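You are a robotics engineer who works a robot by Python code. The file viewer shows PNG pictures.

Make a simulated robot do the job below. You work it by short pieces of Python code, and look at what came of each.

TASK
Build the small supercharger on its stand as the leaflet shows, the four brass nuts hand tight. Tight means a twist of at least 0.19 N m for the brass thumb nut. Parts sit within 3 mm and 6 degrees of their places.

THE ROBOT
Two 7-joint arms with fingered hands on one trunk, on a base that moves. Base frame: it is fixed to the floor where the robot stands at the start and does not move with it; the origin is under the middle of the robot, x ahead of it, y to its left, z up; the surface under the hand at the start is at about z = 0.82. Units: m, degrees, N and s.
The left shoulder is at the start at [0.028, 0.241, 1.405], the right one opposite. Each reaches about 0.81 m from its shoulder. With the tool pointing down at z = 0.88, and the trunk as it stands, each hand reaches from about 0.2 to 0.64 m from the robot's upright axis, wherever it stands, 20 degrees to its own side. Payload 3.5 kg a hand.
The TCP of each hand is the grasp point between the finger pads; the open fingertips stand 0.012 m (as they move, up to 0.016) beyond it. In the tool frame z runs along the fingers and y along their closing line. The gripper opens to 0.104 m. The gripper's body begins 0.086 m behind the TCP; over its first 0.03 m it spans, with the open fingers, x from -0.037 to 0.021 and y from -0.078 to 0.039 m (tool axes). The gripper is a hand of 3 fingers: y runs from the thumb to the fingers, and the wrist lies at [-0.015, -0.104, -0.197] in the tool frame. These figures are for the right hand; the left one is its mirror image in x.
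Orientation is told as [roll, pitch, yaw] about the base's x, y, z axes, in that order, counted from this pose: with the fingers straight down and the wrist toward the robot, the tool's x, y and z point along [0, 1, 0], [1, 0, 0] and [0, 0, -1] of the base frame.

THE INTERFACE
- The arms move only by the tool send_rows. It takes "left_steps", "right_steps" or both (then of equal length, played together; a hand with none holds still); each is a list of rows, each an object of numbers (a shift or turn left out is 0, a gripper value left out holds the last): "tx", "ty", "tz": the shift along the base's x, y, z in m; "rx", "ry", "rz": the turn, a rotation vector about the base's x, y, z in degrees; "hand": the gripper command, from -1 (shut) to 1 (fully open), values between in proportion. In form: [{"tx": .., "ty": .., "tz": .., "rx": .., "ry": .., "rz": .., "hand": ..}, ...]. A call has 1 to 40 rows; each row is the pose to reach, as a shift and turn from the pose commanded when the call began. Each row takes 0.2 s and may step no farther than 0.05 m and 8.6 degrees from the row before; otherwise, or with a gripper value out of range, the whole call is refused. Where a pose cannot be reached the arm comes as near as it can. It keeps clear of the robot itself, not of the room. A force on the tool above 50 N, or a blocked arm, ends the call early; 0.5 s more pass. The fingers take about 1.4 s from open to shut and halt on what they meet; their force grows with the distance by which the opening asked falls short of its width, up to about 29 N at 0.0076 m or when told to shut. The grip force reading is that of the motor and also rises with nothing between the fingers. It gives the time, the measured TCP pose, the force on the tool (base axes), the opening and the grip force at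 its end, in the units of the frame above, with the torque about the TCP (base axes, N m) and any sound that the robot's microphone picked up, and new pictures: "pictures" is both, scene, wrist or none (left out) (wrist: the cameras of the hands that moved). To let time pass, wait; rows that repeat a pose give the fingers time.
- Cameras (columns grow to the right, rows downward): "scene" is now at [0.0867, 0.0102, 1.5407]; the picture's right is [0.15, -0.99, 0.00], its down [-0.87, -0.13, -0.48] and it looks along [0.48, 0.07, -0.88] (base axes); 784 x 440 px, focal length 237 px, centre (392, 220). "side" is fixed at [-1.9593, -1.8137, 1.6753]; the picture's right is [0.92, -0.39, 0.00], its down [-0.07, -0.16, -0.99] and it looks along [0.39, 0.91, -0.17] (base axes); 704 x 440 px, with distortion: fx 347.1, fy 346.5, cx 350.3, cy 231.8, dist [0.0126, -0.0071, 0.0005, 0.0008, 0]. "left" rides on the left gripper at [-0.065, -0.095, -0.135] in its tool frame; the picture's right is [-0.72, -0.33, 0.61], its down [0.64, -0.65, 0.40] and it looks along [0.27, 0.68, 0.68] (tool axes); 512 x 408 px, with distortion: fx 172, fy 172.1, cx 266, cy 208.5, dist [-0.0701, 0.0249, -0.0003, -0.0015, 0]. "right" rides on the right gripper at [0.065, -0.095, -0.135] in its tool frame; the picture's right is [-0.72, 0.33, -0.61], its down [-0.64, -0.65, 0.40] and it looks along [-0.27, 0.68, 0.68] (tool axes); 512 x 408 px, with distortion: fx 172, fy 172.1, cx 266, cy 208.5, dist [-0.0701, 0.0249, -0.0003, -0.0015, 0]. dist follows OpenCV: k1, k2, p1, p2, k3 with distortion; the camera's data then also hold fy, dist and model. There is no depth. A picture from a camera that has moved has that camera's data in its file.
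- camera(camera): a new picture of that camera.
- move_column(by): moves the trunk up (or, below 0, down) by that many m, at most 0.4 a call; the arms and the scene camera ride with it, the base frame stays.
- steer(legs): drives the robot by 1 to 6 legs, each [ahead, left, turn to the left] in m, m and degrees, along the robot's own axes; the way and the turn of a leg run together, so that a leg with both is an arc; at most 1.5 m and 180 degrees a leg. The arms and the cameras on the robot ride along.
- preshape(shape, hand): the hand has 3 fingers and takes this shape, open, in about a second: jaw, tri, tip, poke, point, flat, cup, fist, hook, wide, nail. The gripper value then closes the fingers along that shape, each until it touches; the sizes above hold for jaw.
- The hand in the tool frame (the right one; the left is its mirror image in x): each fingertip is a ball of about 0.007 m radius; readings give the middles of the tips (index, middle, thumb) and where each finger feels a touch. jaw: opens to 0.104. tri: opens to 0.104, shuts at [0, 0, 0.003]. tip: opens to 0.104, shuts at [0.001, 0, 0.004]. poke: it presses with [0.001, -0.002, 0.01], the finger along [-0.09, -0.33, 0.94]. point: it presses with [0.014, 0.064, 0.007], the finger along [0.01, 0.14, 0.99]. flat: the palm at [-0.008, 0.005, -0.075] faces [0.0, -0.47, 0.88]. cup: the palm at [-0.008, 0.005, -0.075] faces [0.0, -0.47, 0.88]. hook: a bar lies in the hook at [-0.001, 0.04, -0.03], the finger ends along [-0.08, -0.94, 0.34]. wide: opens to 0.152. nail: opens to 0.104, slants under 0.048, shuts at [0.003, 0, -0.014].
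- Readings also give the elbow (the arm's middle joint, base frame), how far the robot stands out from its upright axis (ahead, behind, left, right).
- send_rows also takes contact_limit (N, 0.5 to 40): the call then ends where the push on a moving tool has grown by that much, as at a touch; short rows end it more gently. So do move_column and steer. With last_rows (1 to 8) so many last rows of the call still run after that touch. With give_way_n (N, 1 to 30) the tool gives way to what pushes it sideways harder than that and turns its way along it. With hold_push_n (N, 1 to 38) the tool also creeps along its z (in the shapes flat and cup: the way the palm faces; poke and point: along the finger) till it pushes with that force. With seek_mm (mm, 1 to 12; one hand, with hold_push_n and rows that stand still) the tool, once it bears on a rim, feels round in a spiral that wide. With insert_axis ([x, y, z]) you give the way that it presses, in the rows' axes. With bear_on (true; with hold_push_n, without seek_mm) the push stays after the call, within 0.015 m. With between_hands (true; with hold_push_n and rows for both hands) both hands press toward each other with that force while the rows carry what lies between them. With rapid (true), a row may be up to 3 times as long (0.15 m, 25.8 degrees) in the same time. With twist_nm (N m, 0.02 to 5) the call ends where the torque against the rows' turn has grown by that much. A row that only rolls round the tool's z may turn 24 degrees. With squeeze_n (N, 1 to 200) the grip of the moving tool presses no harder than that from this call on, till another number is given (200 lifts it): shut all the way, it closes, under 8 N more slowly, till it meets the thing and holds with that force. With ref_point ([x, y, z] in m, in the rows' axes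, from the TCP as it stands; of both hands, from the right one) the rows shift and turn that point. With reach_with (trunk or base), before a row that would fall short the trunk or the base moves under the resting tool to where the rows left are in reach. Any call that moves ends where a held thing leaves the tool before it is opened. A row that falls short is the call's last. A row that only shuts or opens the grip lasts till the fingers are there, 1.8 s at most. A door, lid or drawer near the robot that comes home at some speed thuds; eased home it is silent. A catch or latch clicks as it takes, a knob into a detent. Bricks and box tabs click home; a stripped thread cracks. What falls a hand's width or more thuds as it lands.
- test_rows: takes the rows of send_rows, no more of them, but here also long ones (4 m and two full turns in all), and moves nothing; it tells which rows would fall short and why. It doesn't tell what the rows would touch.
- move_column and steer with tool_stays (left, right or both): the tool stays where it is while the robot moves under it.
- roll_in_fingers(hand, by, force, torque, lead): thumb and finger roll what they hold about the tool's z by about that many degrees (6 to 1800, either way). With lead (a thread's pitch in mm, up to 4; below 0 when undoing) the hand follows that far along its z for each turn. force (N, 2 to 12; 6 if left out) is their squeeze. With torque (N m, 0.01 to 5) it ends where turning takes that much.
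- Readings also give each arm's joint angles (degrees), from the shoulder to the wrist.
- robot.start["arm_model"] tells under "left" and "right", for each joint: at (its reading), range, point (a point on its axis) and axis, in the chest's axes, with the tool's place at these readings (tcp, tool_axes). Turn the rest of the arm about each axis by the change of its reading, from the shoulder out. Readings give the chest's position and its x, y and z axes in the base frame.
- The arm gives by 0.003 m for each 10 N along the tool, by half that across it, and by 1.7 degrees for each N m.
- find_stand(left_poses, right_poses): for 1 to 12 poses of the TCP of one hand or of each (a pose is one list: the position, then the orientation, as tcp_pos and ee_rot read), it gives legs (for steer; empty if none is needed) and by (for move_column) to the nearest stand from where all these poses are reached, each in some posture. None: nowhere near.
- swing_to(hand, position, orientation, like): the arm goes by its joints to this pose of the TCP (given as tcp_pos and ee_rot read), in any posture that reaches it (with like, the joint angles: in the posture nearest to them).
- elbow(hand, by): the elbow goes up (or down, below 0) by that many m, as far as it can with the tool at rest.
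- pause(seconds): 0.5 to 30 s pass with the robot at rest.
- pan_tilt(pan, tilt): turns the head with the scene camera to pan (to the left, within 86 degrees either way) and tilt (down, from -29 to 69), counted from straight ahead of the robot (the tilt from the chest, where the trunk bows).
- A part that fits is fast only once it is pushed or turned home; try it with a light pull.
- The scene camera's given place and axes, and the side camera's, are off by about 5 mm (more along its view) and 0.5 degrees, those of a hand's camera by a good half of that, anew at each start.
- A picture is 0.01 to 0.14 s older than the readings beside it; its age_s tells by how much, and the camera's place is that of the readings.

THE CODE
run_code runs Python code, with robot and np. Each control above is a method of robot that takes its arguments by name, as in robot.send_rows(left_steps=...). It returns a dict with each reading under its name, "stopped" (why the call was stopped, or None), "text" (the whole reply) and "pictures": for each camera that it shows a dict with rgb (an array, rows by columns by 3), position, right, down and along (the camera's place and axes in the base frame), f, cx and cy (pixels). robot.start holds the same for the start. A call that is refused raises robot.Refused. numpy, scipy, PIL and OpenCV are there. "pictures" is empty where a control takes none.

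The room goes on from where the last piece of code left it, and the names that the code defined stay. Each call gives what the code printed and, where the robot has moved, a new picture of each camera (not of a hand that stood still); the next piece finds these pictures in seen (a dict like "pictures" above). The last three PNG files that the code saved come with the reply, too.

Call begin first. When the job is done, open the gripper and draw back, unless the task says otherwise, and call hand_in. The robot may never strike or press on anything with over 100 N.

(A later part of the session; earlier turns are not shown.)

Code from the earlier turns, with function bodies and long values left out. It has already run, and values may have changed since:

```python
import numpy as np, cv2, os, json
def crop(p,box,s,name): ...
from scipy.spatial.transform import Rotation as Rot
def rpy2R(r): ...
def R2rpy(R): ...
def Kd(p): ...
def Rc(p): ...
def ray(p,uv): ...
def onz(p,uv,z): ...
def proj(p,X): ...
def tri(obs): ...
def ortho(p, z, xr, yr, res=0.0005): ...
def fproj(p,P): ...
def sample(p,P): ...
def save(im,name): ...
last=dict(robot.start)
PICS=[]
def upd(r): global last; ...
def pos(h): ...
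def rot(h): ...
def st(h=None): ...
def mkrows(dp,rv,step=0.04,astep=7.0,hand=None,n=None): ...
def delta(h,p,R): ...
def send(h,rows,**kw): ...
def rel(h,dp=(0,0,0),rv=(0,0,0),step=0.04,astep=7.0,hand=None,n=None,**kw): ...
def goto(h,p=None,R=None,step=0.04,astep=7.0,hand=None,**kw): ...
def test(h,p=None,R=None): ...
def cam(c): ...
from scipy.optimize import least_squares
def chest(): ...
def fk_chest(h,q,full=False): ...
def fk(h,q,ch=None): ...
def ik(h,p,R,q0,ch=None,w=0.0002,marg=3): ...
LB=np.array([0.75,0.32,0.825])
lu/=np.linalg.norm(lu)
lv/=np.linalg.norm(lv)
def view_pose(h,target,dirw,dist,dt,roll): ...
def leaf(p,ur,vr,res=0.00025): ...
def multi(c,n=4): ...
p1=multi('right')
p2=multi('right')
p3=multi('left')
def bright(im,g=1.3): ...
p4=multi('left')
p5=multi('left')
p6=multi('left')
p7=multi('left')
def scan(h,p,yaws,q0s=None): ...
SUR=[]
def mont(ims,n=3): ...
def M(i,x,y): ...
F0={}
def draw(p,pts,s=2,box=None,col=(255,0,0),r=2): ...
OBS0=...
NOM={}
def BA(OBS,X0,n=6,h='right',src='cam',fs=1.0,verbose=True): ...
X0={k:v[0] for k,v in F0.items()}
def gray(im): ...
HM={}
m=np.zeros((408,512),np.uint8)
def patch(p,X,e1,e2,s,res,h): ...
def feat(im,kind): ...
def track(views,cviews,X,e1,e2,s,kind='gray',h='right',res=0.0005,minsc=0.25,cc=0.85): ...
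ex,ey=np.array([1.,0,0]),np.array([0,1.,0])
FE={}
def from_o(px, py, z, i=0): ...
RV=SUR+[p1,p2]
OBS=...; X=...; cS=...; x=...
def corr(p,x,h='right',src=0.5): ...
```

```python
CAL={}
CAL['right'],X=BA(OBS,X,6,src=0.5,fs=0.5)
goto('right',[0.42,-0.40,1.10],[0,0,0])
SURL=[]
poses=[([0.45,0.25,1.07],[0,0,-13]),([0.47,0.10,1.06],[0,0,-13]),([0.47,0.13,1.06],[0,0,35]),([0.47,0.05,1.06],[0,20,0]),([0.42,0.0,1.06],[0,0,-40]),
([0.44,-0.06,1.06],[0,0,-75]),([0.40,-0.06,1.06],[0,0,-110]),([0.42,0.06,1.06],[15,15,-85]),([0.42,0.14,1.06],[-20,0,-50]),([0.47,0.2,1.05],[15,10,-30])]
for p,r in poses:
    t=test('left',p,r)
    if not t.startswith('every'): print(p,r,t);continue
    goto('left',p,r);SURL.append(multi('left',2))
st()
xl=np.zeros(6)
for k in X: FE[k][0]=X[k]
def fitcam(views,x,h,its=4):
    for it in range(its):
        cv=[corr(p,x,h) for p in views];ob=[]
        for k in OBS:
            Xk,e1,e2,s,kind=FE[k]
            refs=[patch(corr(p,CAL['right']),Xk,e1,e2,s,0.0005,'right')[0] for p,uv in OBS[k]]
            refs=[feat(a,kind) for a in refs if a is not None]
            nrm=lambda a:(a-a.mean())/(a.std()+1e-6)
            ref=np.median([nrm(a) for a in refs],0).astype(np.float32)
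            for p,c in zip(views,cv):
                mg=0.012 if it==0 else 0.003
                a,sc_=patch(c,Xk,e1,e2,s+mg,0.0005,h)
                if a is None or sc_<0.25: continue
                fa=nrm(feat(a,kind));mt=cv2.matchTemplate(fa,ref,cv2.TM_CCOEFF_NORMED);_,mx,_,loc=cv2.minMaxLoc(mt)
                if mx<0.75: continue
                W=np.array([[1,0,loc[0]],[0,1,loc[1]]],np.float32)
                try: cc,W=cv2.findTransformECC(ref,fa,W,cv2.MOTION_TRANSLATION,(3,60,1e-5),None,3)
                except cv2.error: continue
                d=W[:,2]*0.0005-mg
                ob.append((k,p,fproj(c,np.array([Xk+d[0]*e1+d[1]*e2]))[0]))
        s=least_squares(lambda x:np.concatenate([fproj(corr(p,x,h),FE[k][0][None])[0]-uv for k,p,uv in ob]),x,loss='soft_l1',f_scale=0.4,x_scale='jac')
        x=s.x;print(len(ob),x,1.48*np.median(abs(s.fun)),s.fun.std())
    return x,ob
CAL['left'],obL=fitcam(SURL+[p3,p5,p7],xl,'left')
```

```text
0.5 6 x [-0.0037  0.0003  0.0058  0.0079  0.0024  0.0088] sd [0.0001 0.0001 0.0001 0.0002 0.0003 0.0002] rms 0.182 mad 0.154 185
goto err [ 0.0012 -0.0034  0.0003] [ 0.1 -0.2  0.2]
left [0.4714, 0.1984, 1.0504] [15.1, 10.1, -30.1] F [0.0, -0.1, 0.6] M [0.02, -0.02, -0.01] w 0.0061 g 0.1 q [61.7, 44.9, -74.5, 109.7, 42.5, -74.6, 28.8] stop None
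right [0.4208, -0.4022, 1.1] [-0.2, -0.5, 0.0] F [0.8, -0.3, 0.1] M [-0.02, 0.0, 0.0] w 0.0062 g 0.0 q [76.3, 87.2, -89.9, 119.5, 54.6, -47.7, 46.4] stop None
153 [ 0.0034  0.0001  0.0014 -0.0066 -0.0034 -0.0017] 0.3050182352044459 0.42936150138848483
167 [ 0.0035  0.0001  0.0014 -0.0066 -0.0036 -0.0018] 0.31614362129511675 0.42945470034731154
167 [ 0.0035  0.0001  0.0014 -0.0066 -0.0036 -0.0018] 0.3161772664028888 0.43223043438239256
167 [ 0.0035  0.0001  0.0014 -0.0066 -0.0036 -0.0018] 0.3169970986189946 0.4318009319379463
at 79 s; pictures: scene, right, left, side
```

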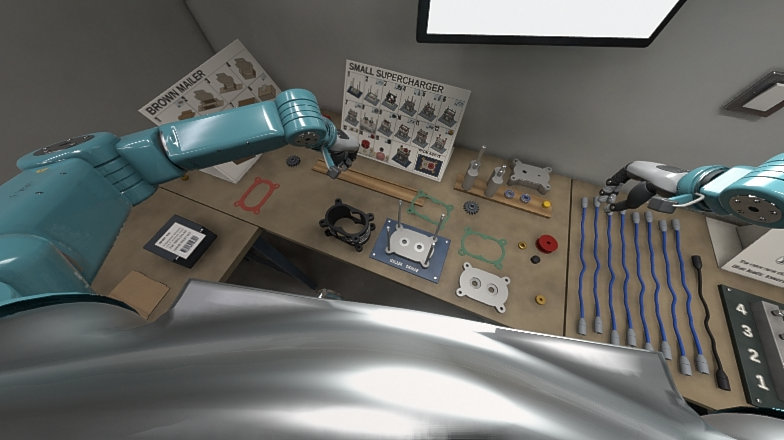

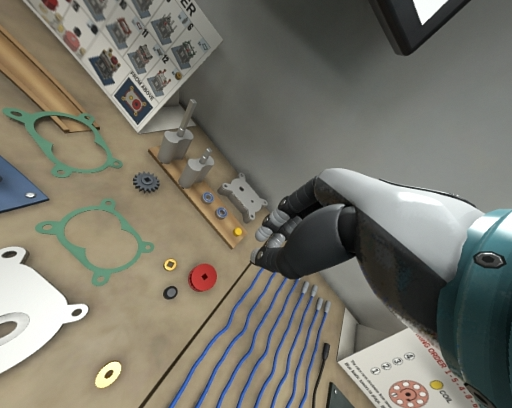

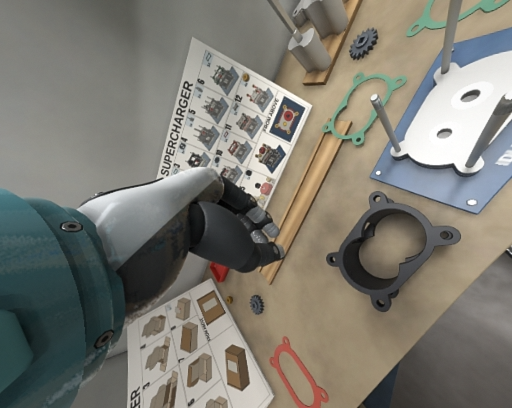

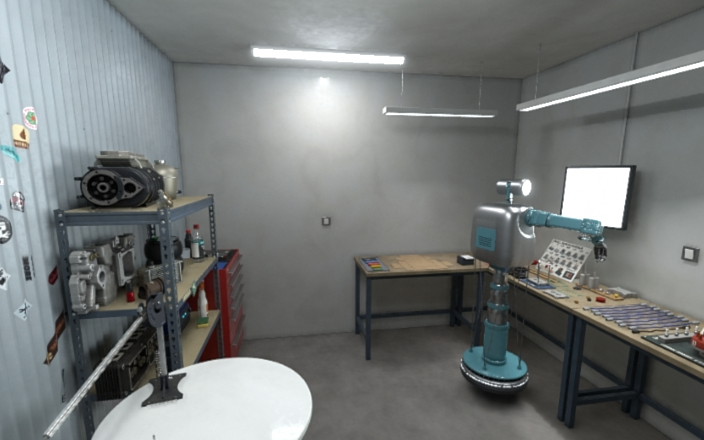

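```python
for p in SUR+[p1,p2]: p['h']='right'
for p in SURL+[p3,p4,p5,p6,p7]: p['h']='left'
def multi(c,n=2):
    ps=[robot.camera(camera=c)['pictures'][c] for i in range(n)]
    p=dict(ps[0]);p['rgb']=np.mean([q['rgb'].astype(float) for q in ps],0).round().astype(np.uint8)
    p['tcp']=(pos(c),rot(c)) if c in('left','right') else None
    p['h']=c;PICS.append(p);return p
allob=[(k,p,uv) for k in OBS for p,uv in OBS[k]]+obL
def jointBA(allob):
    keys=sorted({k for k,_,_ in allob});vs=[];idx={}
    for k,p,uv in allob:
        if id(p) not in idx: idx[id(p)]=len(vs);vs.append([p,[],[]])
        vs[idx[id(p)]][1].append(keys.index(k));vs[idx[id(p)]][2].append(uv)
    nv=len(vs);sig=np.r_[[0.00036]*3,[0.001]*3]
    def f(x):
        X=x[12+6*nv:].reshape(-1,3);r=[]
        for i,(p,j,uv) in enumerate(vs):
            c=x[:6] if p['h']=='right' else x[6:12]
            r.append((fproj(corr(p,c+x[12+6*i:18+6*i],p['h']),X[j])-np.array(uv)).ravel()/0.15)
        return np.concatenate(r+[(x[12:12+6*nv].reshape(-1,6)/sig).ravel()])
    x0=np.r_[CAL['right'],CAL['left'],np.zeros(6*nv),np.concatenate([FE[k][0] for k in keys])]
    s=least_squares(f,x0,loss='soft_l1',f_scale=1.5,x_scale='jac',max_nfev=15)
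    sd=np.sqrt(np.diag(np.linalg.pinv(s.jac.T@s.jac)))
    print(s.x[:12],sd[:12],1.48*np.median(abs(s.fun[:-6*nv])),s.fun[-6*nv:].reshape(-1,6).std(0))
    CAL['right'],CAL['left']=s.x[:6],s.x[6:12]
    for i,(p,_,_) in enumerate(vs): p['dx']=s.x[12+6*i:18+6*i]
    for j,k in enumerate(keys): FE[k][0]=s.x[12+6*nv+3*j:15+6*nv+3*j]
jointBA(allob)
def C(p): return corr(p,CAL[p['h']]+p.get('dx',0),p['h'])
RV=SUR+[p1,p2]+SURL+[p3,p5,p7]
for it in range(2):
    cv=[C(p) for p in RV];allob=[]
    for k,v in FE.items(): 
        o=track(RV,cv,*v,h=[p['h'] for p in RV],cc=0.88)
        if len(o)>=4: allob+=[(k,p,uv) for p,uv in o]
    jointBA(allob)
for k in FE:
    if k[0]!='L': print(k,FE[k][0],sum(1 for o in allob if o[0]==k))
def top(p,c,yaw,z,su,sv,res=0.00025,mask=False):
    # plane view: up = direction yaw, right = yaw-90
    f=np.array([np.cos(np.radians(yaw)),np.sin(np.radians(yaw)),0]);r=np.array([f[1],-f[0],0])
    us=np.arange(-su,su+res/2,res);vs=np.arange(sv,-sv-res/2,-res);U,V=np.meshgrid(us,vs)
    P=np.r_[c[:2],z]+U.reshape(-1,1)*r+V.reshape(-1,1)*f
    im=sample(p,P).reshape(len(vs),len(us),3)
    if not mask: return im
    uv=fproj(p,P);H,W=p['rgb'].shape[:2];ok=(uv.min(1)>0)&(uv[:,0]<W-1)&(uv[:,1]<H-1)
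    if p.get('h') in HM: ok&=HM[p['h']][np.clip(uv[:,1],0,H-1).astype(int),np.clip(uv[:,0],0,W-1).astype(int)]==0
    return im,ok.reshape(im.shape[:2])
def topmed(views,c,yaw,z,su,sv,res=0.00025):
    L=[]
    for p in views:
        im,ok=top(C(p),c,yaw,z,su,sv,res,True);a=im.astype(np.float32);a[~ok]=np.nan;L.append(a)
    import warnings
    with warnings.catch_warnings():
        warnings.simplefilter('ignore');return np.nan_to_num(np.nanmedian(L,0)).astype(np.uint8)
d=FE['hL'][0]-FE['hR'][0];SY=np.degrees(np.arctan2(d[1],d[0]))-90;SC=(FE['hL'][0]+FE['hR'][0])/2;print(SC,SY,np.linalg.norm(d))
save(mont([topmed(SUR+SURL,SC,SY,z,0.085,0.062) for z in (0.850,0.998)]+[topmed(SUR+SURL,(FE['gBL'][0]+FE['gFR'][0])/2,SY,0.8215,0.085,0.062),topmed(SUR+SURL,[0.284,-0.249],SY,0.8345,0.085,0.062)],2),'a.png')
```

```text
[-0.0033 -0.0003  0.0055  0.0078  0.0014  0.0071  0.0026  0.      0.0013 -0.0075 -0.0019 -0.0024] [0.0003 0.0003 0.0003 0.0006 0.0007 0.0007 0.0004 0.0003 0.0003 0.0007 0.0007 0.0007] 0.44472398655333717 [0.8582 0.545  0.8844 0.5746 0.5379 0.6465]
[-0.0033 -0.0004  0.0055  0.0076  0.0013  0.0069  0.0025  0.0001  0.0013 -0.0073 -0.0017 -0.0026] [0.0003 0.0003 0.0003 0.0006 0.0007 0.0007 0.0003 0.0003 0.0003 0.0007 0.0006 0.0007] 0.4036058386071545 [0.7994 0.5788 0.9133 0.5409 0.5594 0.6686]
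[-0.0033 -0.0004  0.0055  0.0076  0.0013  0.0069  0.0025  0.0001  0.0013 -0.0073 -0.0017 -0.0026] [0.0003 0.0003 0.0003 0.0006 0.0007 0.0007 0.0003 0.0003 0.0003 0.0007 0.0006 0.0007] 0.4054046361036702 [0.7957 0.5861 0.9126 0.5427 0.5642 0.6672]
hL [0.3792 0.0098 0.8506] 15
hR [ 0.3681 -0.0361  0.8513] 12
gBL [ 0.4672 -0.1896  0.8206] 12
gBR [ 0.438  -0.3033  0.8213] 5
gFL [ 0.3825 -0.1701  0.8207] 12
gFR [ 0.3568 -0.2837  0.8209] 6
g1BL [ 0.5822 -0.0212  0.8312] 13
g1BR [ 0.5428 -0.1321  0.8234] 12
g1FL [0.5052 0.0077 0.8295] 19
g1FR [ 0.4631 -0.1028  0.8214] 16
pBL [ 0.3376 -0.1839  0.8334] 11
pBR [ 0.3101 -0.2967  0.8333] 7
sBR [ 0.407  -0.1228  0.8311] 12
sFL [0.3324 0.0966 0.8308] 14
sFR [ 0.2874 -0.0926  0.8311] 11
idl [0.3168 0.0261 0.8278] 9
drv [ 0.3036 -0.0235  0.8273] 9
[ 0.3737 -0.0132  0.851 ] -13.594186359976618 0.04724335777844637
at 79 s; pictures: a.png
```

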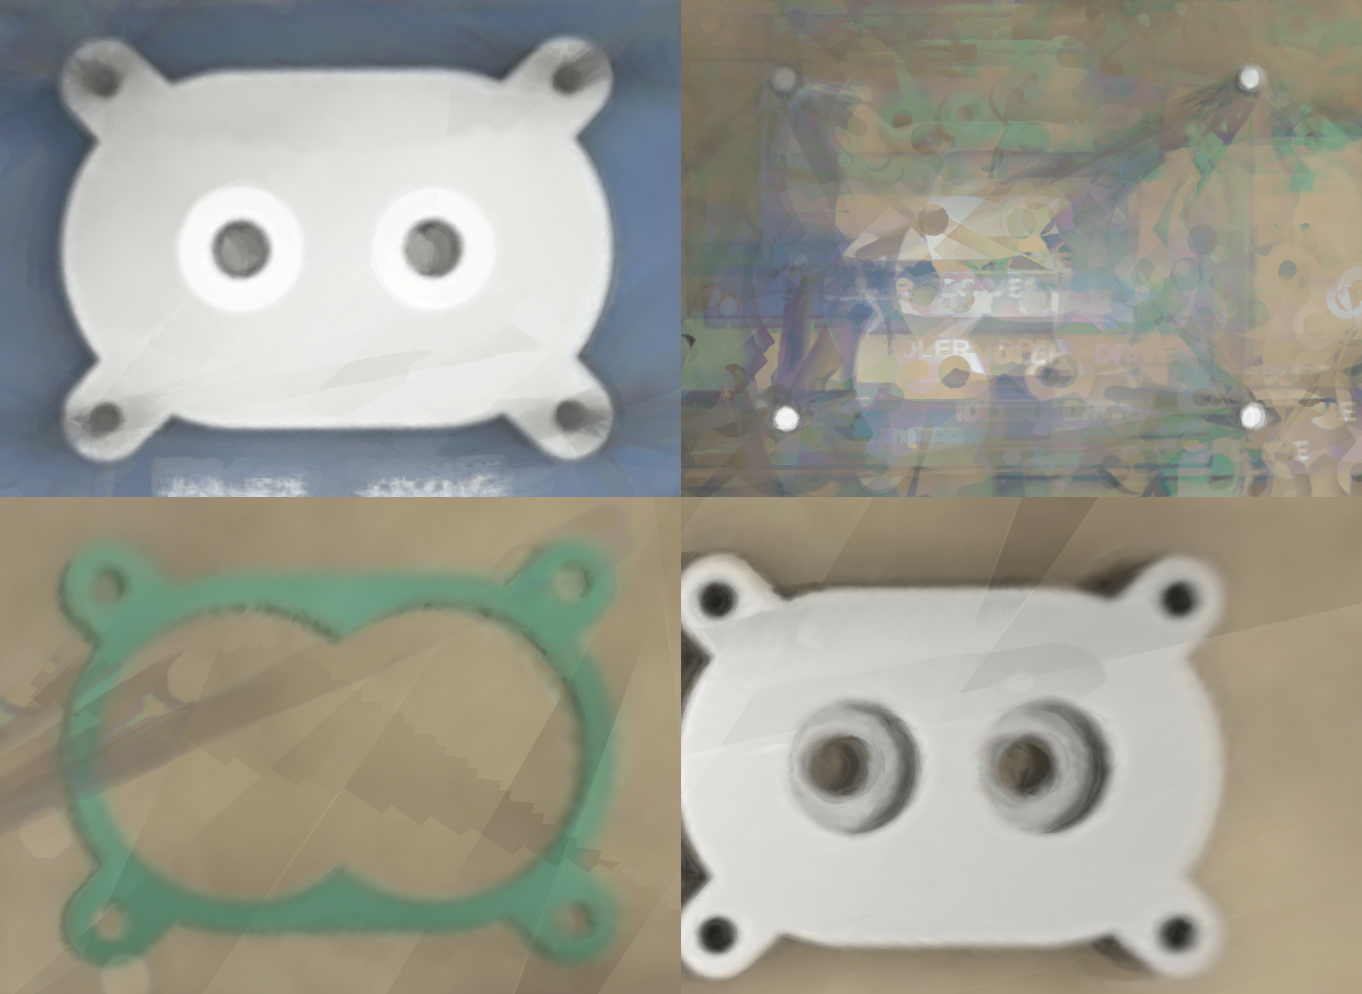

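```python
SY=-13.4
def axes(yaw):
    f=np.array([np.cos(np.radians(yaw)),np.sin(np.radians(yaw)),0]);return np.array([f[1],-f[0],0]),f
sr,sf=axes(SY);EZ=np.array([0,0,1.])
SC=SC-0.00075*sr+0.0001*sf;SC[2]=0
def SP(u,v,z): return SC+u*sr+v*sf+z*EZ
print(SC)
goto('left',[0.42,0.36,1.10],[0,0,-20])
r=upd(robot.preshape(shape='nail',hand='right'));print(last['right_fingertips'],last['right_width'])
ims=[]
for g in (0,-0.3,-0.5,-0.65,-0.8,-0.9,-1):
    r=send('right',[{'hand':g}]);print(g,last['right_width'],last['right_fingertips'],last['right_finger_force'])
    if g in(-0.3,-0.65,-1):
        p=multi('right');t=np.array(last['right_fingertips'])@rot('right').T+pos('right')
        ims.append(draw(C(p),t,4,(215,170,345,300)))
save(mont(ims),'a.png')
```

```text
[ 0.3739 -0.0125  0.    ]
[[0.001, 0.0588, 0.0023], [-0.0084, -0.003, -0.0458], [-0.0001, -0.0573, 0.0016]] 0.0929
0 0.0539 [[0.0003, 0.0311, -0.0104], [-0.0096, -0.0034, -0.0486], [0.0005, -0.0336, -0.0093]] 0.0
-0.3 0.035 [[0.0018, 0.0225, -0.0137], [-0.0093, -0.004, -0.0478], [0.0013, -0.025, -0.0148]] 0.1
-0.5 0.0268 [[0.0019, 0.0196, -0.0134], [-0.009, -0.0045, -0.0463], [0.0021, -0.0211, -0.0158]] 0.1
-0.65 0.0178 [[0.003, 0.016, -0.0136], [-0.009, -0.0045, -0.0463], [0.0035, -0.0172, -0.0149]] 0.0
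-0.8 0.0104 [[0.0043, 0.0115, -0.014], [-0.009, -0.0045, -0.0463], [0.0025, -0.0124, -0.0153]] 0.0
-0.9 0.0046 [[0.0039, 0.0058, -0.0149], [-0.0095, -0.0044, -0.0485], [0.0032, -0.0077, -0.0173]] 0.0
-1 0.0003 [[0.0041, 0.004, -0.0123], [-0.0091, -0.0039, -0.0473], [0.0032, -0.0068, -0.015]] 28.7
at 89 s; pictures: scene, right, left, side, a.png
```

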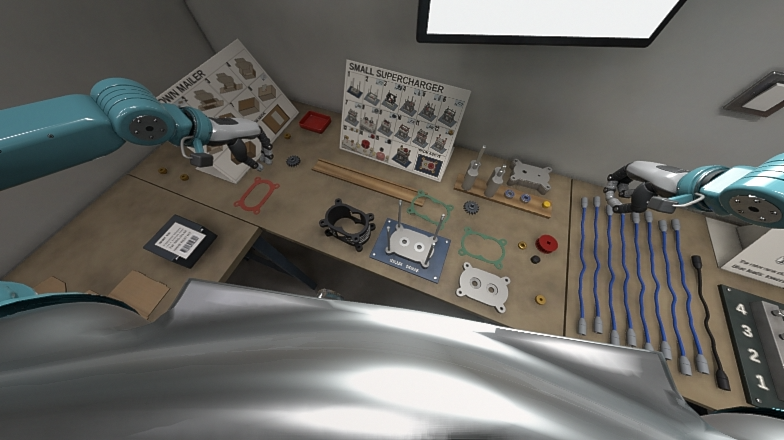

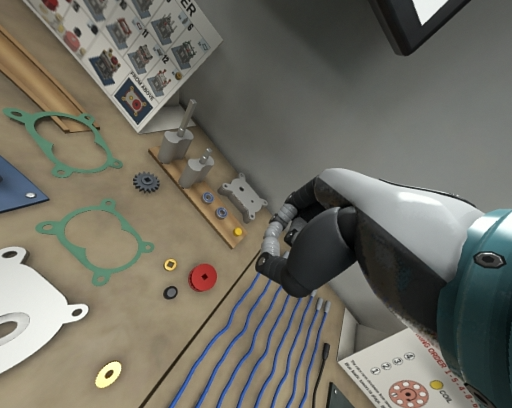

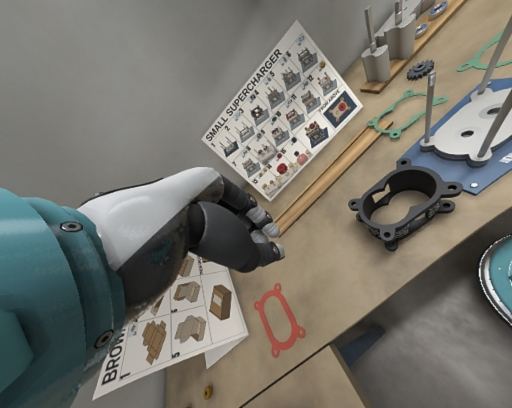

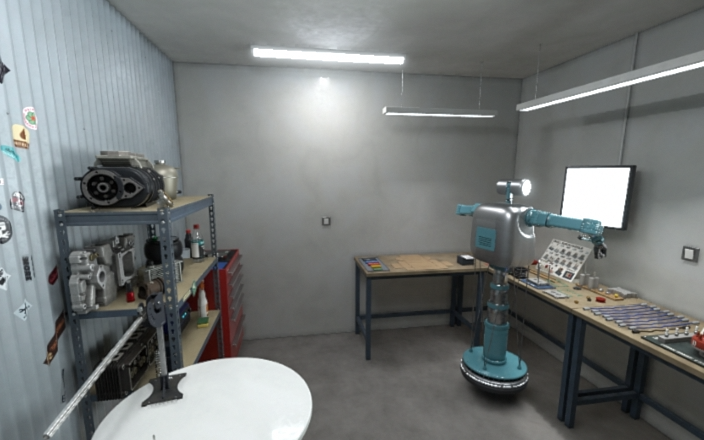

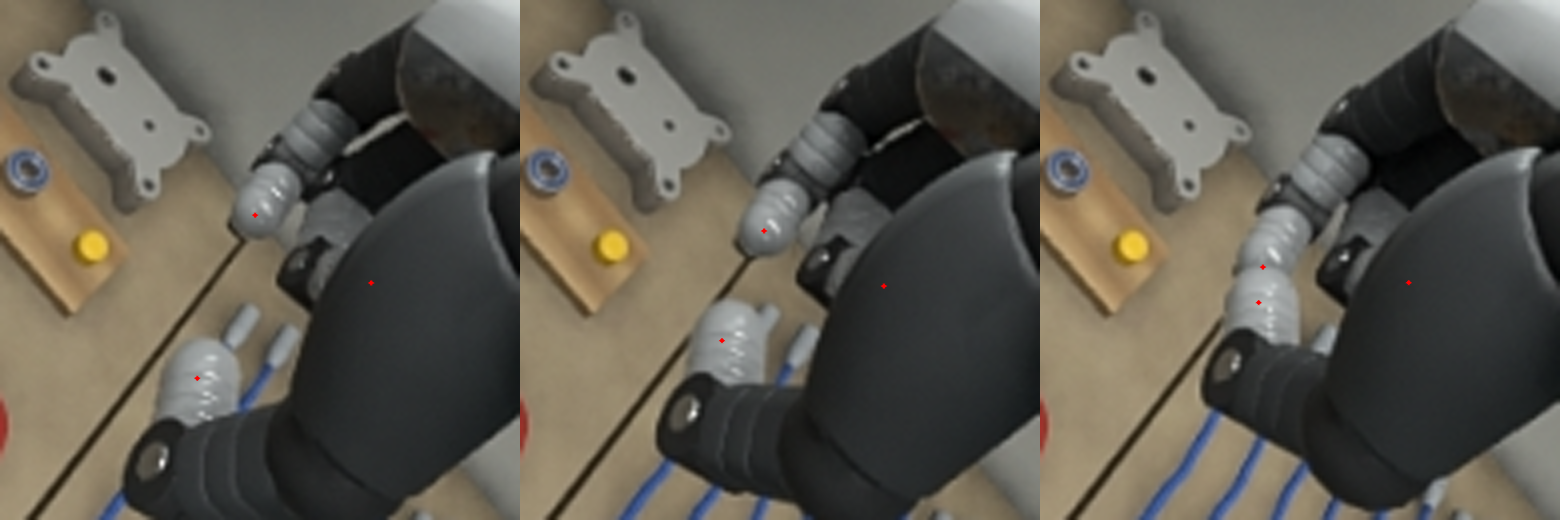

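```python
from scipy import ndimage as ndi
def circ(c,r,z,n=24,a0=0,a1=360,inward=False):
    a=np.radians(np.linspace(a0,a1,n,endpoint=(a1-a0)<360));N=np.c_[np.cos(a),np.sin(a),0*a]
    return np.r_[c[0],c[1],z]+r*N,(-N if inward else N)
def seg(a,b,z,nrm,n=10):
    t=np.linspace(0,1,n)[:,None];P=np.array(a)*(1-t)+np.array(b)*t
    return np.c_[P,np.full(n,z)],np.tile(np.r_[nrm,0],(n,1))
def cat(L): return np.vstack([a for a,b in L]),np.vstack([b for a,b in L])
SU,SV=0.058,0.0424
def outline(z,holes=0.0046,R=0.0447,lug=0.011):
    L=[]
    for s in(1,-1):
        L.append(seg((-0.024,s*R),(0.024,s*R),z,(0,s),12))
        L.append(circ((s*0.024,0),R,z,14,90-90*s-32,90-90*s+32))
        for t in(1,-1):
            a=np.degrees(np.arctan2(t*SV,s*(SU-0.024)))
            L.append(circ((s*SU,t*SV),lug,z,12,a-90,a+90))
            if holes: L.append(circ((s*SU,t*SV),holes,z,10,inward=True))
    return L
def bore(z,r=0.0364): return [circ((s*0.024,0),r,z,30,90-90*s-122,90-90*s+122,True) for s in(1,-1)]
GASK=cat(outline(0)+bore(0))
def fmap(p,kind):
    f=p['rgb'].astype(np.float32)
    if callable(kind): return kind(f)
    if kind=='green': return (f[...,1]-f[...,0])/(f.sum(2)/3+20)*200
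    if kind=='red': return (f[...,0]-f[...,1])/(f.sum(2)/3+20)*120
    if kind=='dark': return -np.log(f.mean(2)+12)*60
    return np.log(f.mean(2)+12)*80
def T4(t,R): T=np.eye(4);T[:3,:3]=R;T[:3,3]=t;return T
def yawR(y): r,f=axes(y);return np.c_[r,f,EZ]
def pinfo(T):
    R=T[:3,:3];y=np.degrees(np.arctan2(R[1,1],R[0,1]));n=R[:,2]
    return 'pos %s yaw %.2f tilt(x,y) %.2f %.2f'%(T[:3,3].round(4),y,np.degrees(n[0]),np.degrees(n[1]))
def fitpose(views,model,T,kind,dof=(0,1,2,3,4,5),rng=(4,2.5,1.5,1.2),thr=6,pol=1,masks=True,verbose=True,prior=None,vis=None):
    P0,N0=model;T=T.copy();dof=list(dof);Fs=[fmap(p,kind) for p in views]
    for rg in rng:
        obs=[]
        for p,F in zip(views,Fs):
            P=P0@T[:3,:3].T+T[:3,3];N=N0@T[:3,:3].T
            tg=np.cross(T[:3,2],N) if len(model)==2 else None
            uv=fproj(p,P);dn=fproj(p,P+N*2e-4)-uv;dt=fproj(p,P+tg*2e-4)-uv
            n=np.c_[dt[:,1],-dt[:,0]];n/=np.linalg.norm(n,axis=1)[:,None]+1e-12;n*=np.sign((n*dn).sum(1))[:,None]
            H,W=F.shape;ok=(uv.min(1)>3)&(uv[:,0]<W-4)&(uv[:,1]<H-4)
            mk=p.get('mask',HM.get(p.get('h'))) if masks else None
            if mk is not None: ok&=mk[np.clip(uv[:,1],0,H-1).astype(int),np.clip(uv[:,0],0,W-1).astype(int)]==0
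            if vis is not None: ok&=vis(p,P,N)
            s=np.arange(-rg-0.5,rg+0.51,0.125);Q=uv[:,None,:]+n[:,None,:]*s[None,:,None]
            v=ndi.map_coordinates(F,[Q[...,1],Q[...,0]],order=3,mode='nearest')
            g=v[:,:-8]-v[:,8:];g=np.abs(g) if pol==0 else g*pol;sm=s[4:-4]
            j=g.argmax(1);ok&=(g.max(1)>thr)&(j>0)&(j<len(sm)-1)
            obs.append((p,np.where(ok)[0],(uv+n*sm[j][:,None])[ok],n[ok]))
        def mk_(x):
            d=np.zeros(6);d[dof]=x;return T4(T[:3,3]+d[:3],Rot.from_rotvec(d[3:]).as_matrix()@T[:3,:3])
        def f(x):
            U=mk_(x);r=[((fproj(p,P0[i]@U[:3,:3].T+U[:3,3])-e)*n).sum(1) for p,i,e,n in obs if len(i)]
            return np.concatenate(r)
        s=least_squares(f,np.zeros(len(dof)),loss='cauchy',f_scale=max(0.25,rg/5),x_scale=np.array([1e-3]*3+[2e-2]*3)[dof]);T=mk_(s.x)
    mad=1.48*np.median(abs(s.fun));sd=np.sqrt(np.diag(np.linalg.pinv(s.jac.T@s.jac)))*mad
    if verbose: print(pinfo(T),'n',[len(o[1]) for o in obs],'mad %.2f'%mad,'sd',(sd*np.array([1e3]*3+[57.3]*3)[dof]).round(2))
    return T
def show(p,model,T,s=4,pad=15,col=(255,0,0),r=1.2):
    P=model[0]@T[:3,:3].T+T[:3,3];uv=fproj(p,P);H,W=p['rgb'].shape[:2];uv=uv[uv[:,0]>-99]
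    box=(int(max(0,uv[:,0].min()-pad)),int(max(0,uv[:,1].min()-pad)),int(min(W,uv[:,0].max()+pad)),int(min(H,uv[:,1].max()+pad)))
    s=min(s,800/(box[2]-box[0]),800/(box[3]-box[1]))
    return draw(p,P,s,box,col,r)
c=(FE['gBL'][0]+FE['gFR'][0])/2
TG2=fitpose([C(p) for p in SUR],GASK,T4(c,yawR(-13.4)),'green')
c=(FE['g1BL'][0]+FE['g1FR'][0]+FE['g1BR'][0]+FE['g1FL'][0])/4
a=FE['g1BR'][0]+FE['g1FR'][0]-FE['g1BL'][0]-FE['g1FL'][0];a/=np.linalg.norm(a);b=FE['g1BL'][0]+FE['g1BR'][0]-FE['g1FL'][0]-FE['g1FR'][0];b-=a*(a@b);b/=np.linalg.norm(b)
TG1=fitpose([C(p) for p in SUR+SURL],GASK,T4(c,np.c_[a,b,np.cross(a,b)]),'green')
TST=fitpose([C(p) for p in SUR+SURL],cat(outline(0,holes=0)),T4(SP(0,0,0.85),yawR(SY)),'gray')
# hand model for clearance
def hand_spheres(h,p,R,q=None):
    sx=1 if h=='right' else -1
    S=[((0,0.02,-0.02),0.015),((0,-0.02,-0.02),0.015),((-0.003,0.035,-0.05),0.022),((0,-0.035,-0.05),0.022),((-0.005,0.015,-0.09),0.03),((-0.005,-0.045,-0.095),0.032),((-0.01,-0.045,-0.122),0.042),((-0.013,-0.07,-0.155),0.046),((-0.015,-0.104,-0.197),0.058),((0.065,-0.1,-0.14),0.025),((0.04,-0.085,-0.15),0.02)]
    out=[(p+R@(np.array(c)*[sx,1,1]),r) for c,r in S]
    if q is not None:
        pts=fk(h,q)[2]
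        for t in np.linspace(0,1,6): out.append((pts[5]*(1-t)+pts[3]*t,0.055))
    return out
OBST={}
OBST['studs']=np.array([SP(a*SU,b*SV,z) for a in(1,-1) for b in(1,-1) for z in np.arange(0.85,1.001,0.005)])
OBST['leaf']=np.array([LB+lu*u+lv*v for u in np.arange(0,0.43,0.02) for v in np.arange(0,0.305,0.02)])
def clear(h,p,R,q=None):
    R=np.array(R,float);R=rpy2R(R) if R.shape==(3,) else R
    if q is None: q,e=ik(h,p,R,last[h+'_joint angles'])
    S=hand_spheres(h,np.array(p),R,q)
    return {k:min((round(float(np.linalg.norm(P-c,axis=1).min()-r),3),i) for i,(c,r) in enumerate(S)) for k,P in OBST.items()}
NP=np.array([0.003,-0.0007,-0.007])
gp=TG2[:3,3]+TG2[:3,:3]@[-0.024,-0.0405,0];gy=np.degrees(np.arctan2(TG2[1,1],TG2[0,1]));Rg=rpy2R([0,0,gy])
print(gp,clear('right',gp-Rg@NP,Rg),test('right',gp-Rg@NP,Rg))
print(clear('right',SP(-0.024,-0.0405,0.852)-Rg@NP,Rg))
save(mont([show(C(SUR[7]),GASK,TG2),show(C(SUR[2]),GASK,TG1)],2),'a.png')
```

```text
pos [ 0.4102 -0.2364  0.8205] yaw -13.29 tilt(x,y) 0.01 0.45 n [200, 200, 137, 151, 100, 0, 0, 197, 167, 200] mad 0.30 sd [0.04 0.07 0.14 0.09 0.14 0.05]
pos [ 0.5223 -0.0615  0.8262] yaw -20.88 tilt(x,y) -2.77 -3.08 n [192, 193, 191, 148, 146, 192, 112, 149, 86, 190, 183, 192, 111, 191, 150, 172, 191, 114, 115, 184] mad 0.30 sd [0.05 0.04 0.1  0.09 0.09 0.05]
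pos [ 0.3737 -0.0123  0.8497] yaw -13.33 tilt(x,y) -0.26 0.16 n [69, 79, 66, 92, 90, 90, 90, 91, 94, 68, 54, 76, 44, 89, 89, 89, 89, 93, 95, 69] mad 0.30 sd [0.03 0.04 0.08 0.11 0.17 0.04]
[ 0.3763 -0.2038  0.8202] {'studs': (0.042, 9), 'leaf': (0.25, 2)} every row is in reach
right fingertips at the last pose, as now bent (base frame): [[0.382, -0.202, 0.827], [0.37, -0.213, 0.862], [0.371, -0.201, 0.829]]
{'studs': (0.016, 4), 'leaf': (0.273, 2)}
at 89 s; pictures: scene, side, a.png
```

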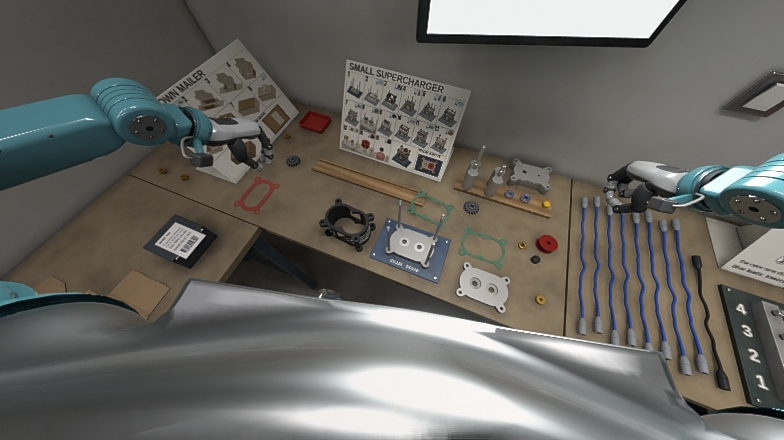

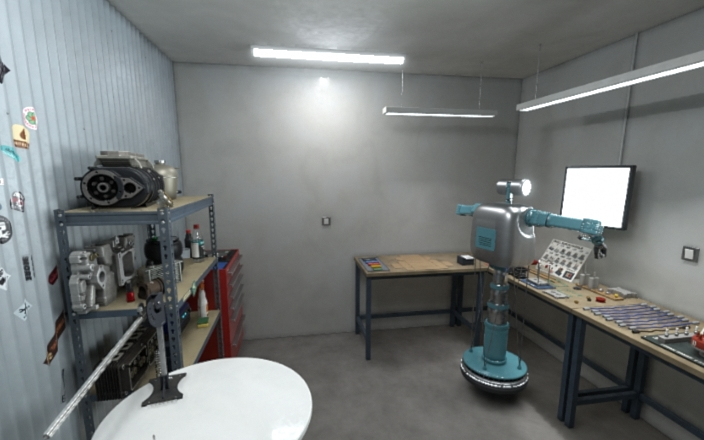

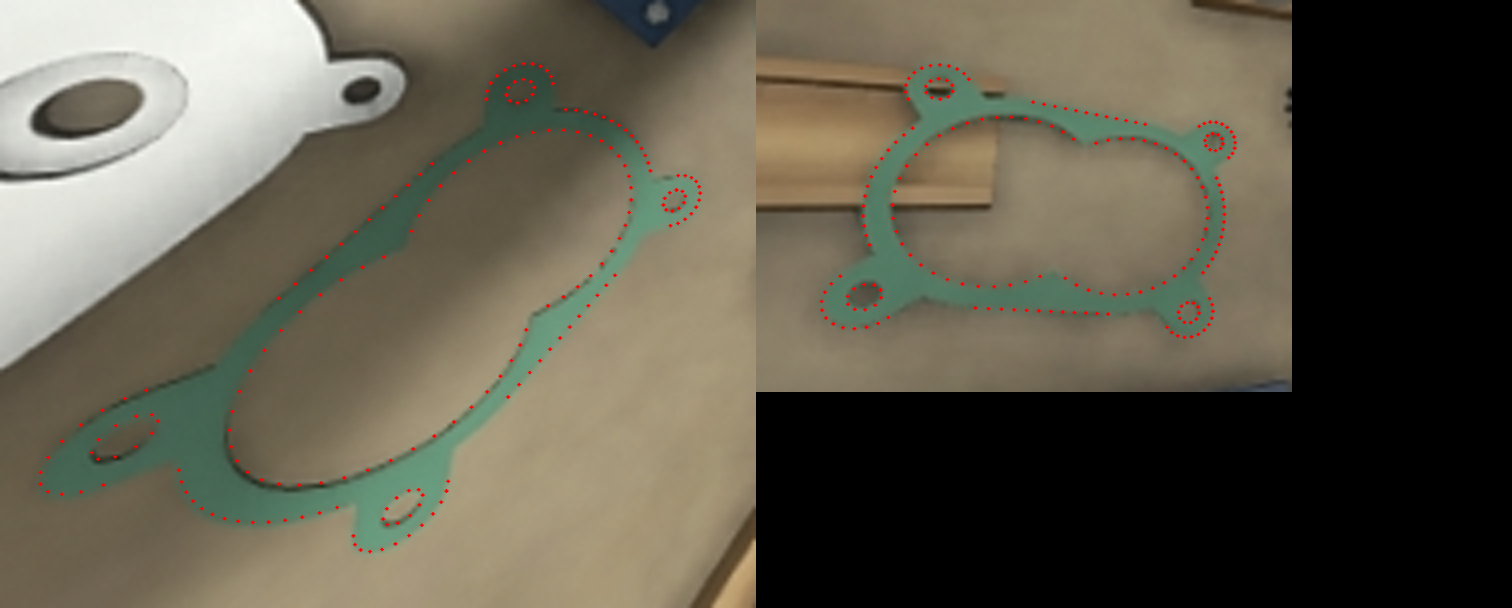

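```python
SC=TST[:3,3].copy();SC[2]=0;SY=-13.35;sr,sf=axes(SY)
p=C(PICS[-2]);t,R=p['tcp'];o=R.T@(p['position']-t)
for nm,uv,xx in (('pin',(215+165/4-.5,170+412/4-.5),0.011),('kn_low',(215+137/4-.5,170+425/4-.5),0.006),('kn_back',(215+165/4-.5,170+462/4-.5),0.008),('nail',(215+218/4-.5,170+247/4-.5),0.003)):
    v=R.T@ray(p,uv)[0];print(nm,o+v*(xx-o[0])/v[0])
def est(h,p=None):
    # best estimate of the tool pose: mean of TCP reading and camera reading
    p=p or multi(h,1)
    q=corr(p,np.zeros(6),h);R=Rc(q)@NOM[h][1].T
    return q['position']-R@NOM[h][0],R
def settle(h,p,R,tol=0.0006,its=3,**kw):
    R=np.array(R,float);R=rpy2R(R) if R.shape==(3,) else R
    for i in range(its):
        t,A=est(h);e=np.array(p)-t;er=Rot.from_matrix(R@A.T).as_rotvec(degrees=True)
        if np.linalg.norm(e)<tol and np.linalg.norm(er)<0.25: break
        rel(h,e,er,**kw)
    return e,er
send('right',[{'hand':-0.63}])
goto('right',gp-Rg@NP+[0,-0.02,0.12],Rg)
goto('right',gp-Rg@NP+[0,0,0.035],Rg);st('right')
pa=multi('right')
T=fitpose([C(pa)],GASK,TG2,'green',dof=(0,1,5))
save(show(C(pa),GASK,T,pad=40),'a.png')
```

```text
pin [ 0.011  -0.0404 -0.0256]
kn_low [ 0.006  -0.0372 -0.0072]
kn_back [ 0.008  -0.0483 -0.0267]
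nail [ 0.003   0.0149 -0.0038]
goto err [ 0.0033 -0.001  -0.0021] [-0.  -0.1  0. ]
goto err [-0.0057 -0.001   0.0032] [-0.  -0.1 -0.1]
right [0.382, -0.2059, 0.845] [0.0, 0.1, -13.2] F [-0.6, 0.0, 0.1] M [0.0, 0.02, -0.01] w 0.0195 g 0.1 q [47.3, 40.9, -102.3, 100.4, 2.8, -66.5, 108.6] stop None
pos [ 0.4112 -0.2363  0.8205] yaw -12.86 tilt(x,y) 0.01 0.45 n [84] mad 0.35 sd [0.22 0.12 0.21]
at 93 s; pictures: scene, right, side, a.png
```

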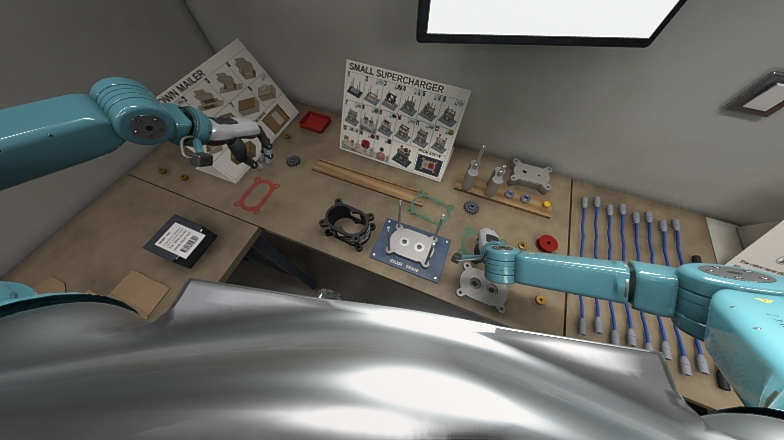

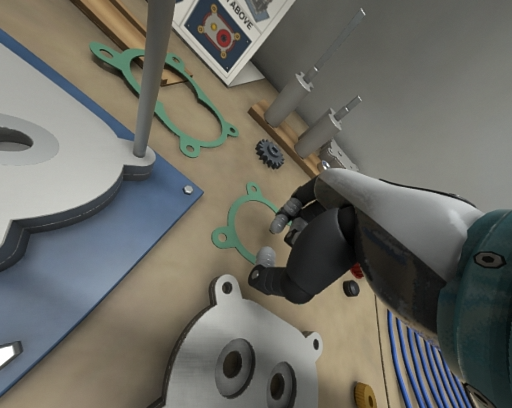

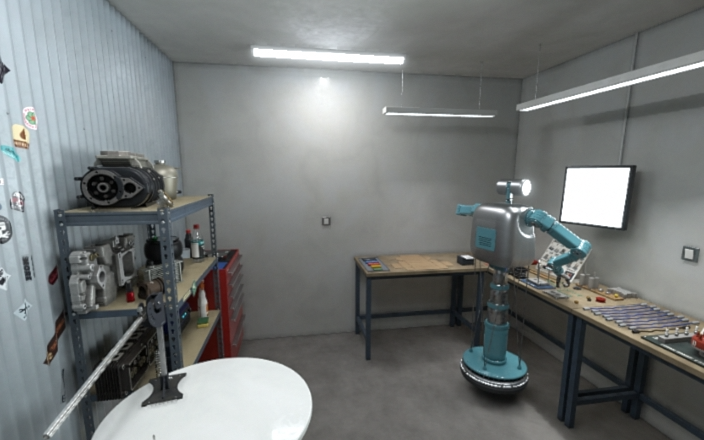

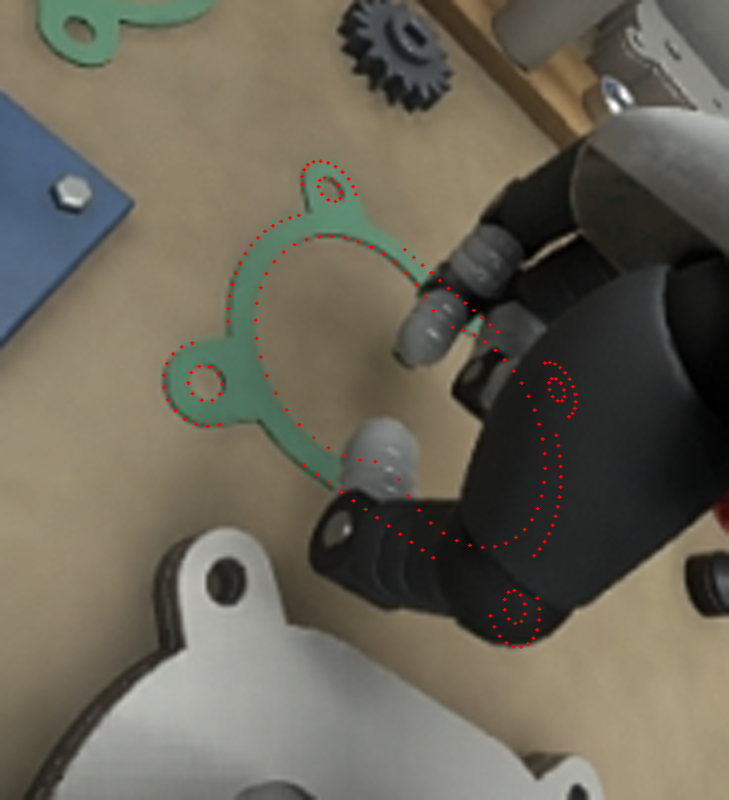

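```python
def rest(t=0.5): return upd(robot.pause(seconds=t))
print(pos('right'));rest();print(pos('right'));rest();print(pos('right'))
rel('right',(0,-0.02,0.08));print(pos('right'));rest();print(pos('right'))
th=13
GP=np.array([0.024+0.0405*np.cos(np.radians(th)),-0.0405*np.sin(np.radians(th)),0])
gp=TG2[:3,3]+TG2[:3,:3]@GP;gp[2]=0.820;Rg=rpy2R([0,0,gy+90-th])
tg=gp-Rg@NP
print(tg,clear('right',tg,Rg))
goto('right',tg+[0,0,0.10],Rg);print(pos('right'));rest();print(pos('right'),last['chest position']);rest();print(pos('right'),last['chest position'])
goto('right',tg+[0,0,0.03],Rg,step=0.02);print(pos('right'));rest();print(pos('right'));rest();st('right')
pa=multi('right')
T=fitpose([C(pa)],GASK,TG2,'green',dof=(0,1,5))
save(show(C(pa),GASK,T,pad=40),'a.png')
```

```text
[ 0.382  -0.2059  0.845 ]
[ 0.3822 -0.2058  0.8455]
[ 0.3819 -0.2052  0.8455]
[ 0.3816 -0.2252  0.9275]
[ 0.3818 -0.2252  0.9274]
[ 0.3898 -0.2968  0.813 ] {'studs': (0.166, 2), 'leaf': (0.278, 2)}
[ 0.3882 -0.2961  0.913 ]
[ 0.3884 -0.2958  0.913 ] [0.0123, -0.0003, 1.3749]
[ 0.3885 -0.2956  0.9131] [0.0123, -0.0003, 1.3749]
[ 0.3889 -0.2995  0.8426]
[ 0.3886 -0.2995  0.8428]
right [0.3886, -0.2995, 0.8429] [0.0, 0.1, 63.6] F [0.2, 0.5, 0.8] M [0.01, 0.01, 0.0] w 0.0195 g 0.1 q [72.3, 48.3, -135.0, 76.0, 10.9, 17.5, 52.9] stop None
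pos [ 0.41   -0.2364  0.8205] yaw -12.82 tilt(x,y) 0.01 0.45 n [107] mad 0.44 sd [0.16 0.25 0.24]
at 101 s; pictures: scene, right, side, a.png
```

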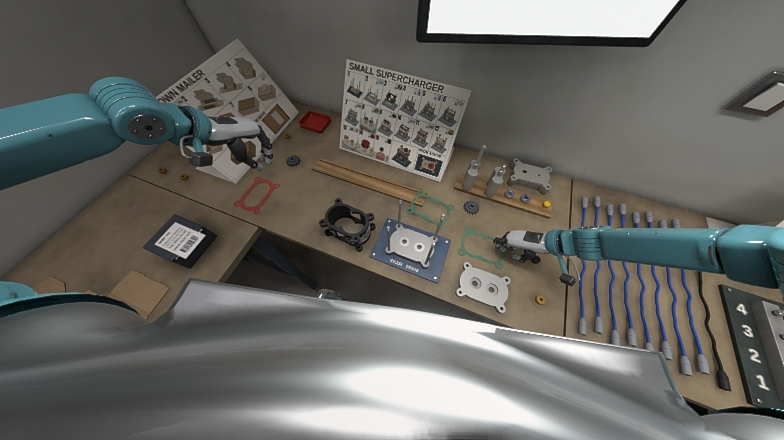

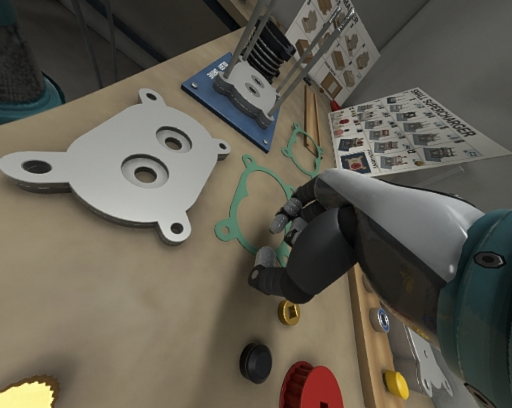

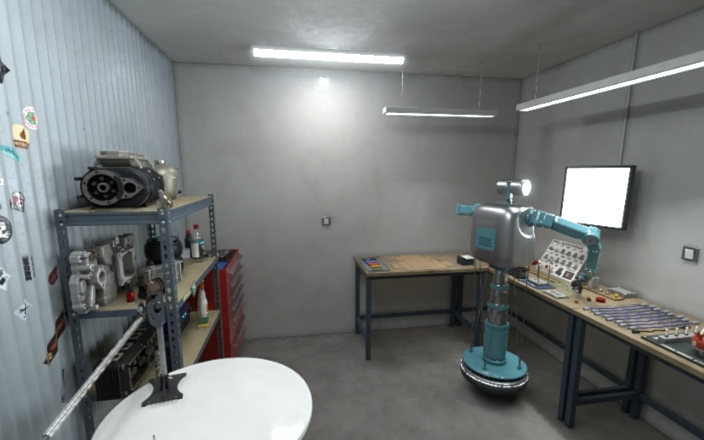

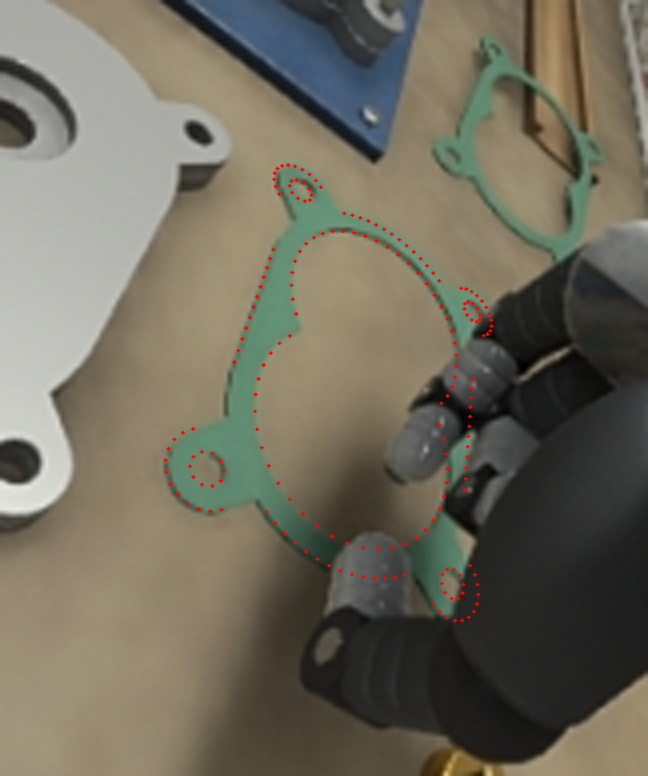

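```python
rel('right',(0,0,0.04));print(last['right_elbow'])
r=upd(robot.elbow(hand='right',by=-0.12));print(r['text'][-300:]);st('right');print(last['right_elbow'])
```

```text
[0.229, -0.4634, 1.3172]
[0.1205, -0.4732, 1.2027]
trunk travel left (down, up): [-0.47, 0.284]
robot x, y, heading: [0.002, -0.0014, -0.1]
stands out: [0.475, 0.24, 0.603, 0.545]
chest position: [0.0117, 0.0005, 1.3753]
chest axes: [[0.9995, 0.0, -0.0316], [0.0, 1.0, 0.0], [0.0316, 0.0, 0.9995]]
head pan, tilt: [8.8, 61.3]
right [0.3929, -0.2978, 0.8825] [0.1, 0.1, 63.6] F [0.2, 0.1, -0.1] M [-0.01, -0.05, 0.02] w 0.0195 g 0.0 q [23.1, 54.4, -48.7, 84.3, -88.4, 43.7, 118.4] stop None
[0.1205, -0.4732, 1.2027]
at 104 s; pictures: scene, right, side
```

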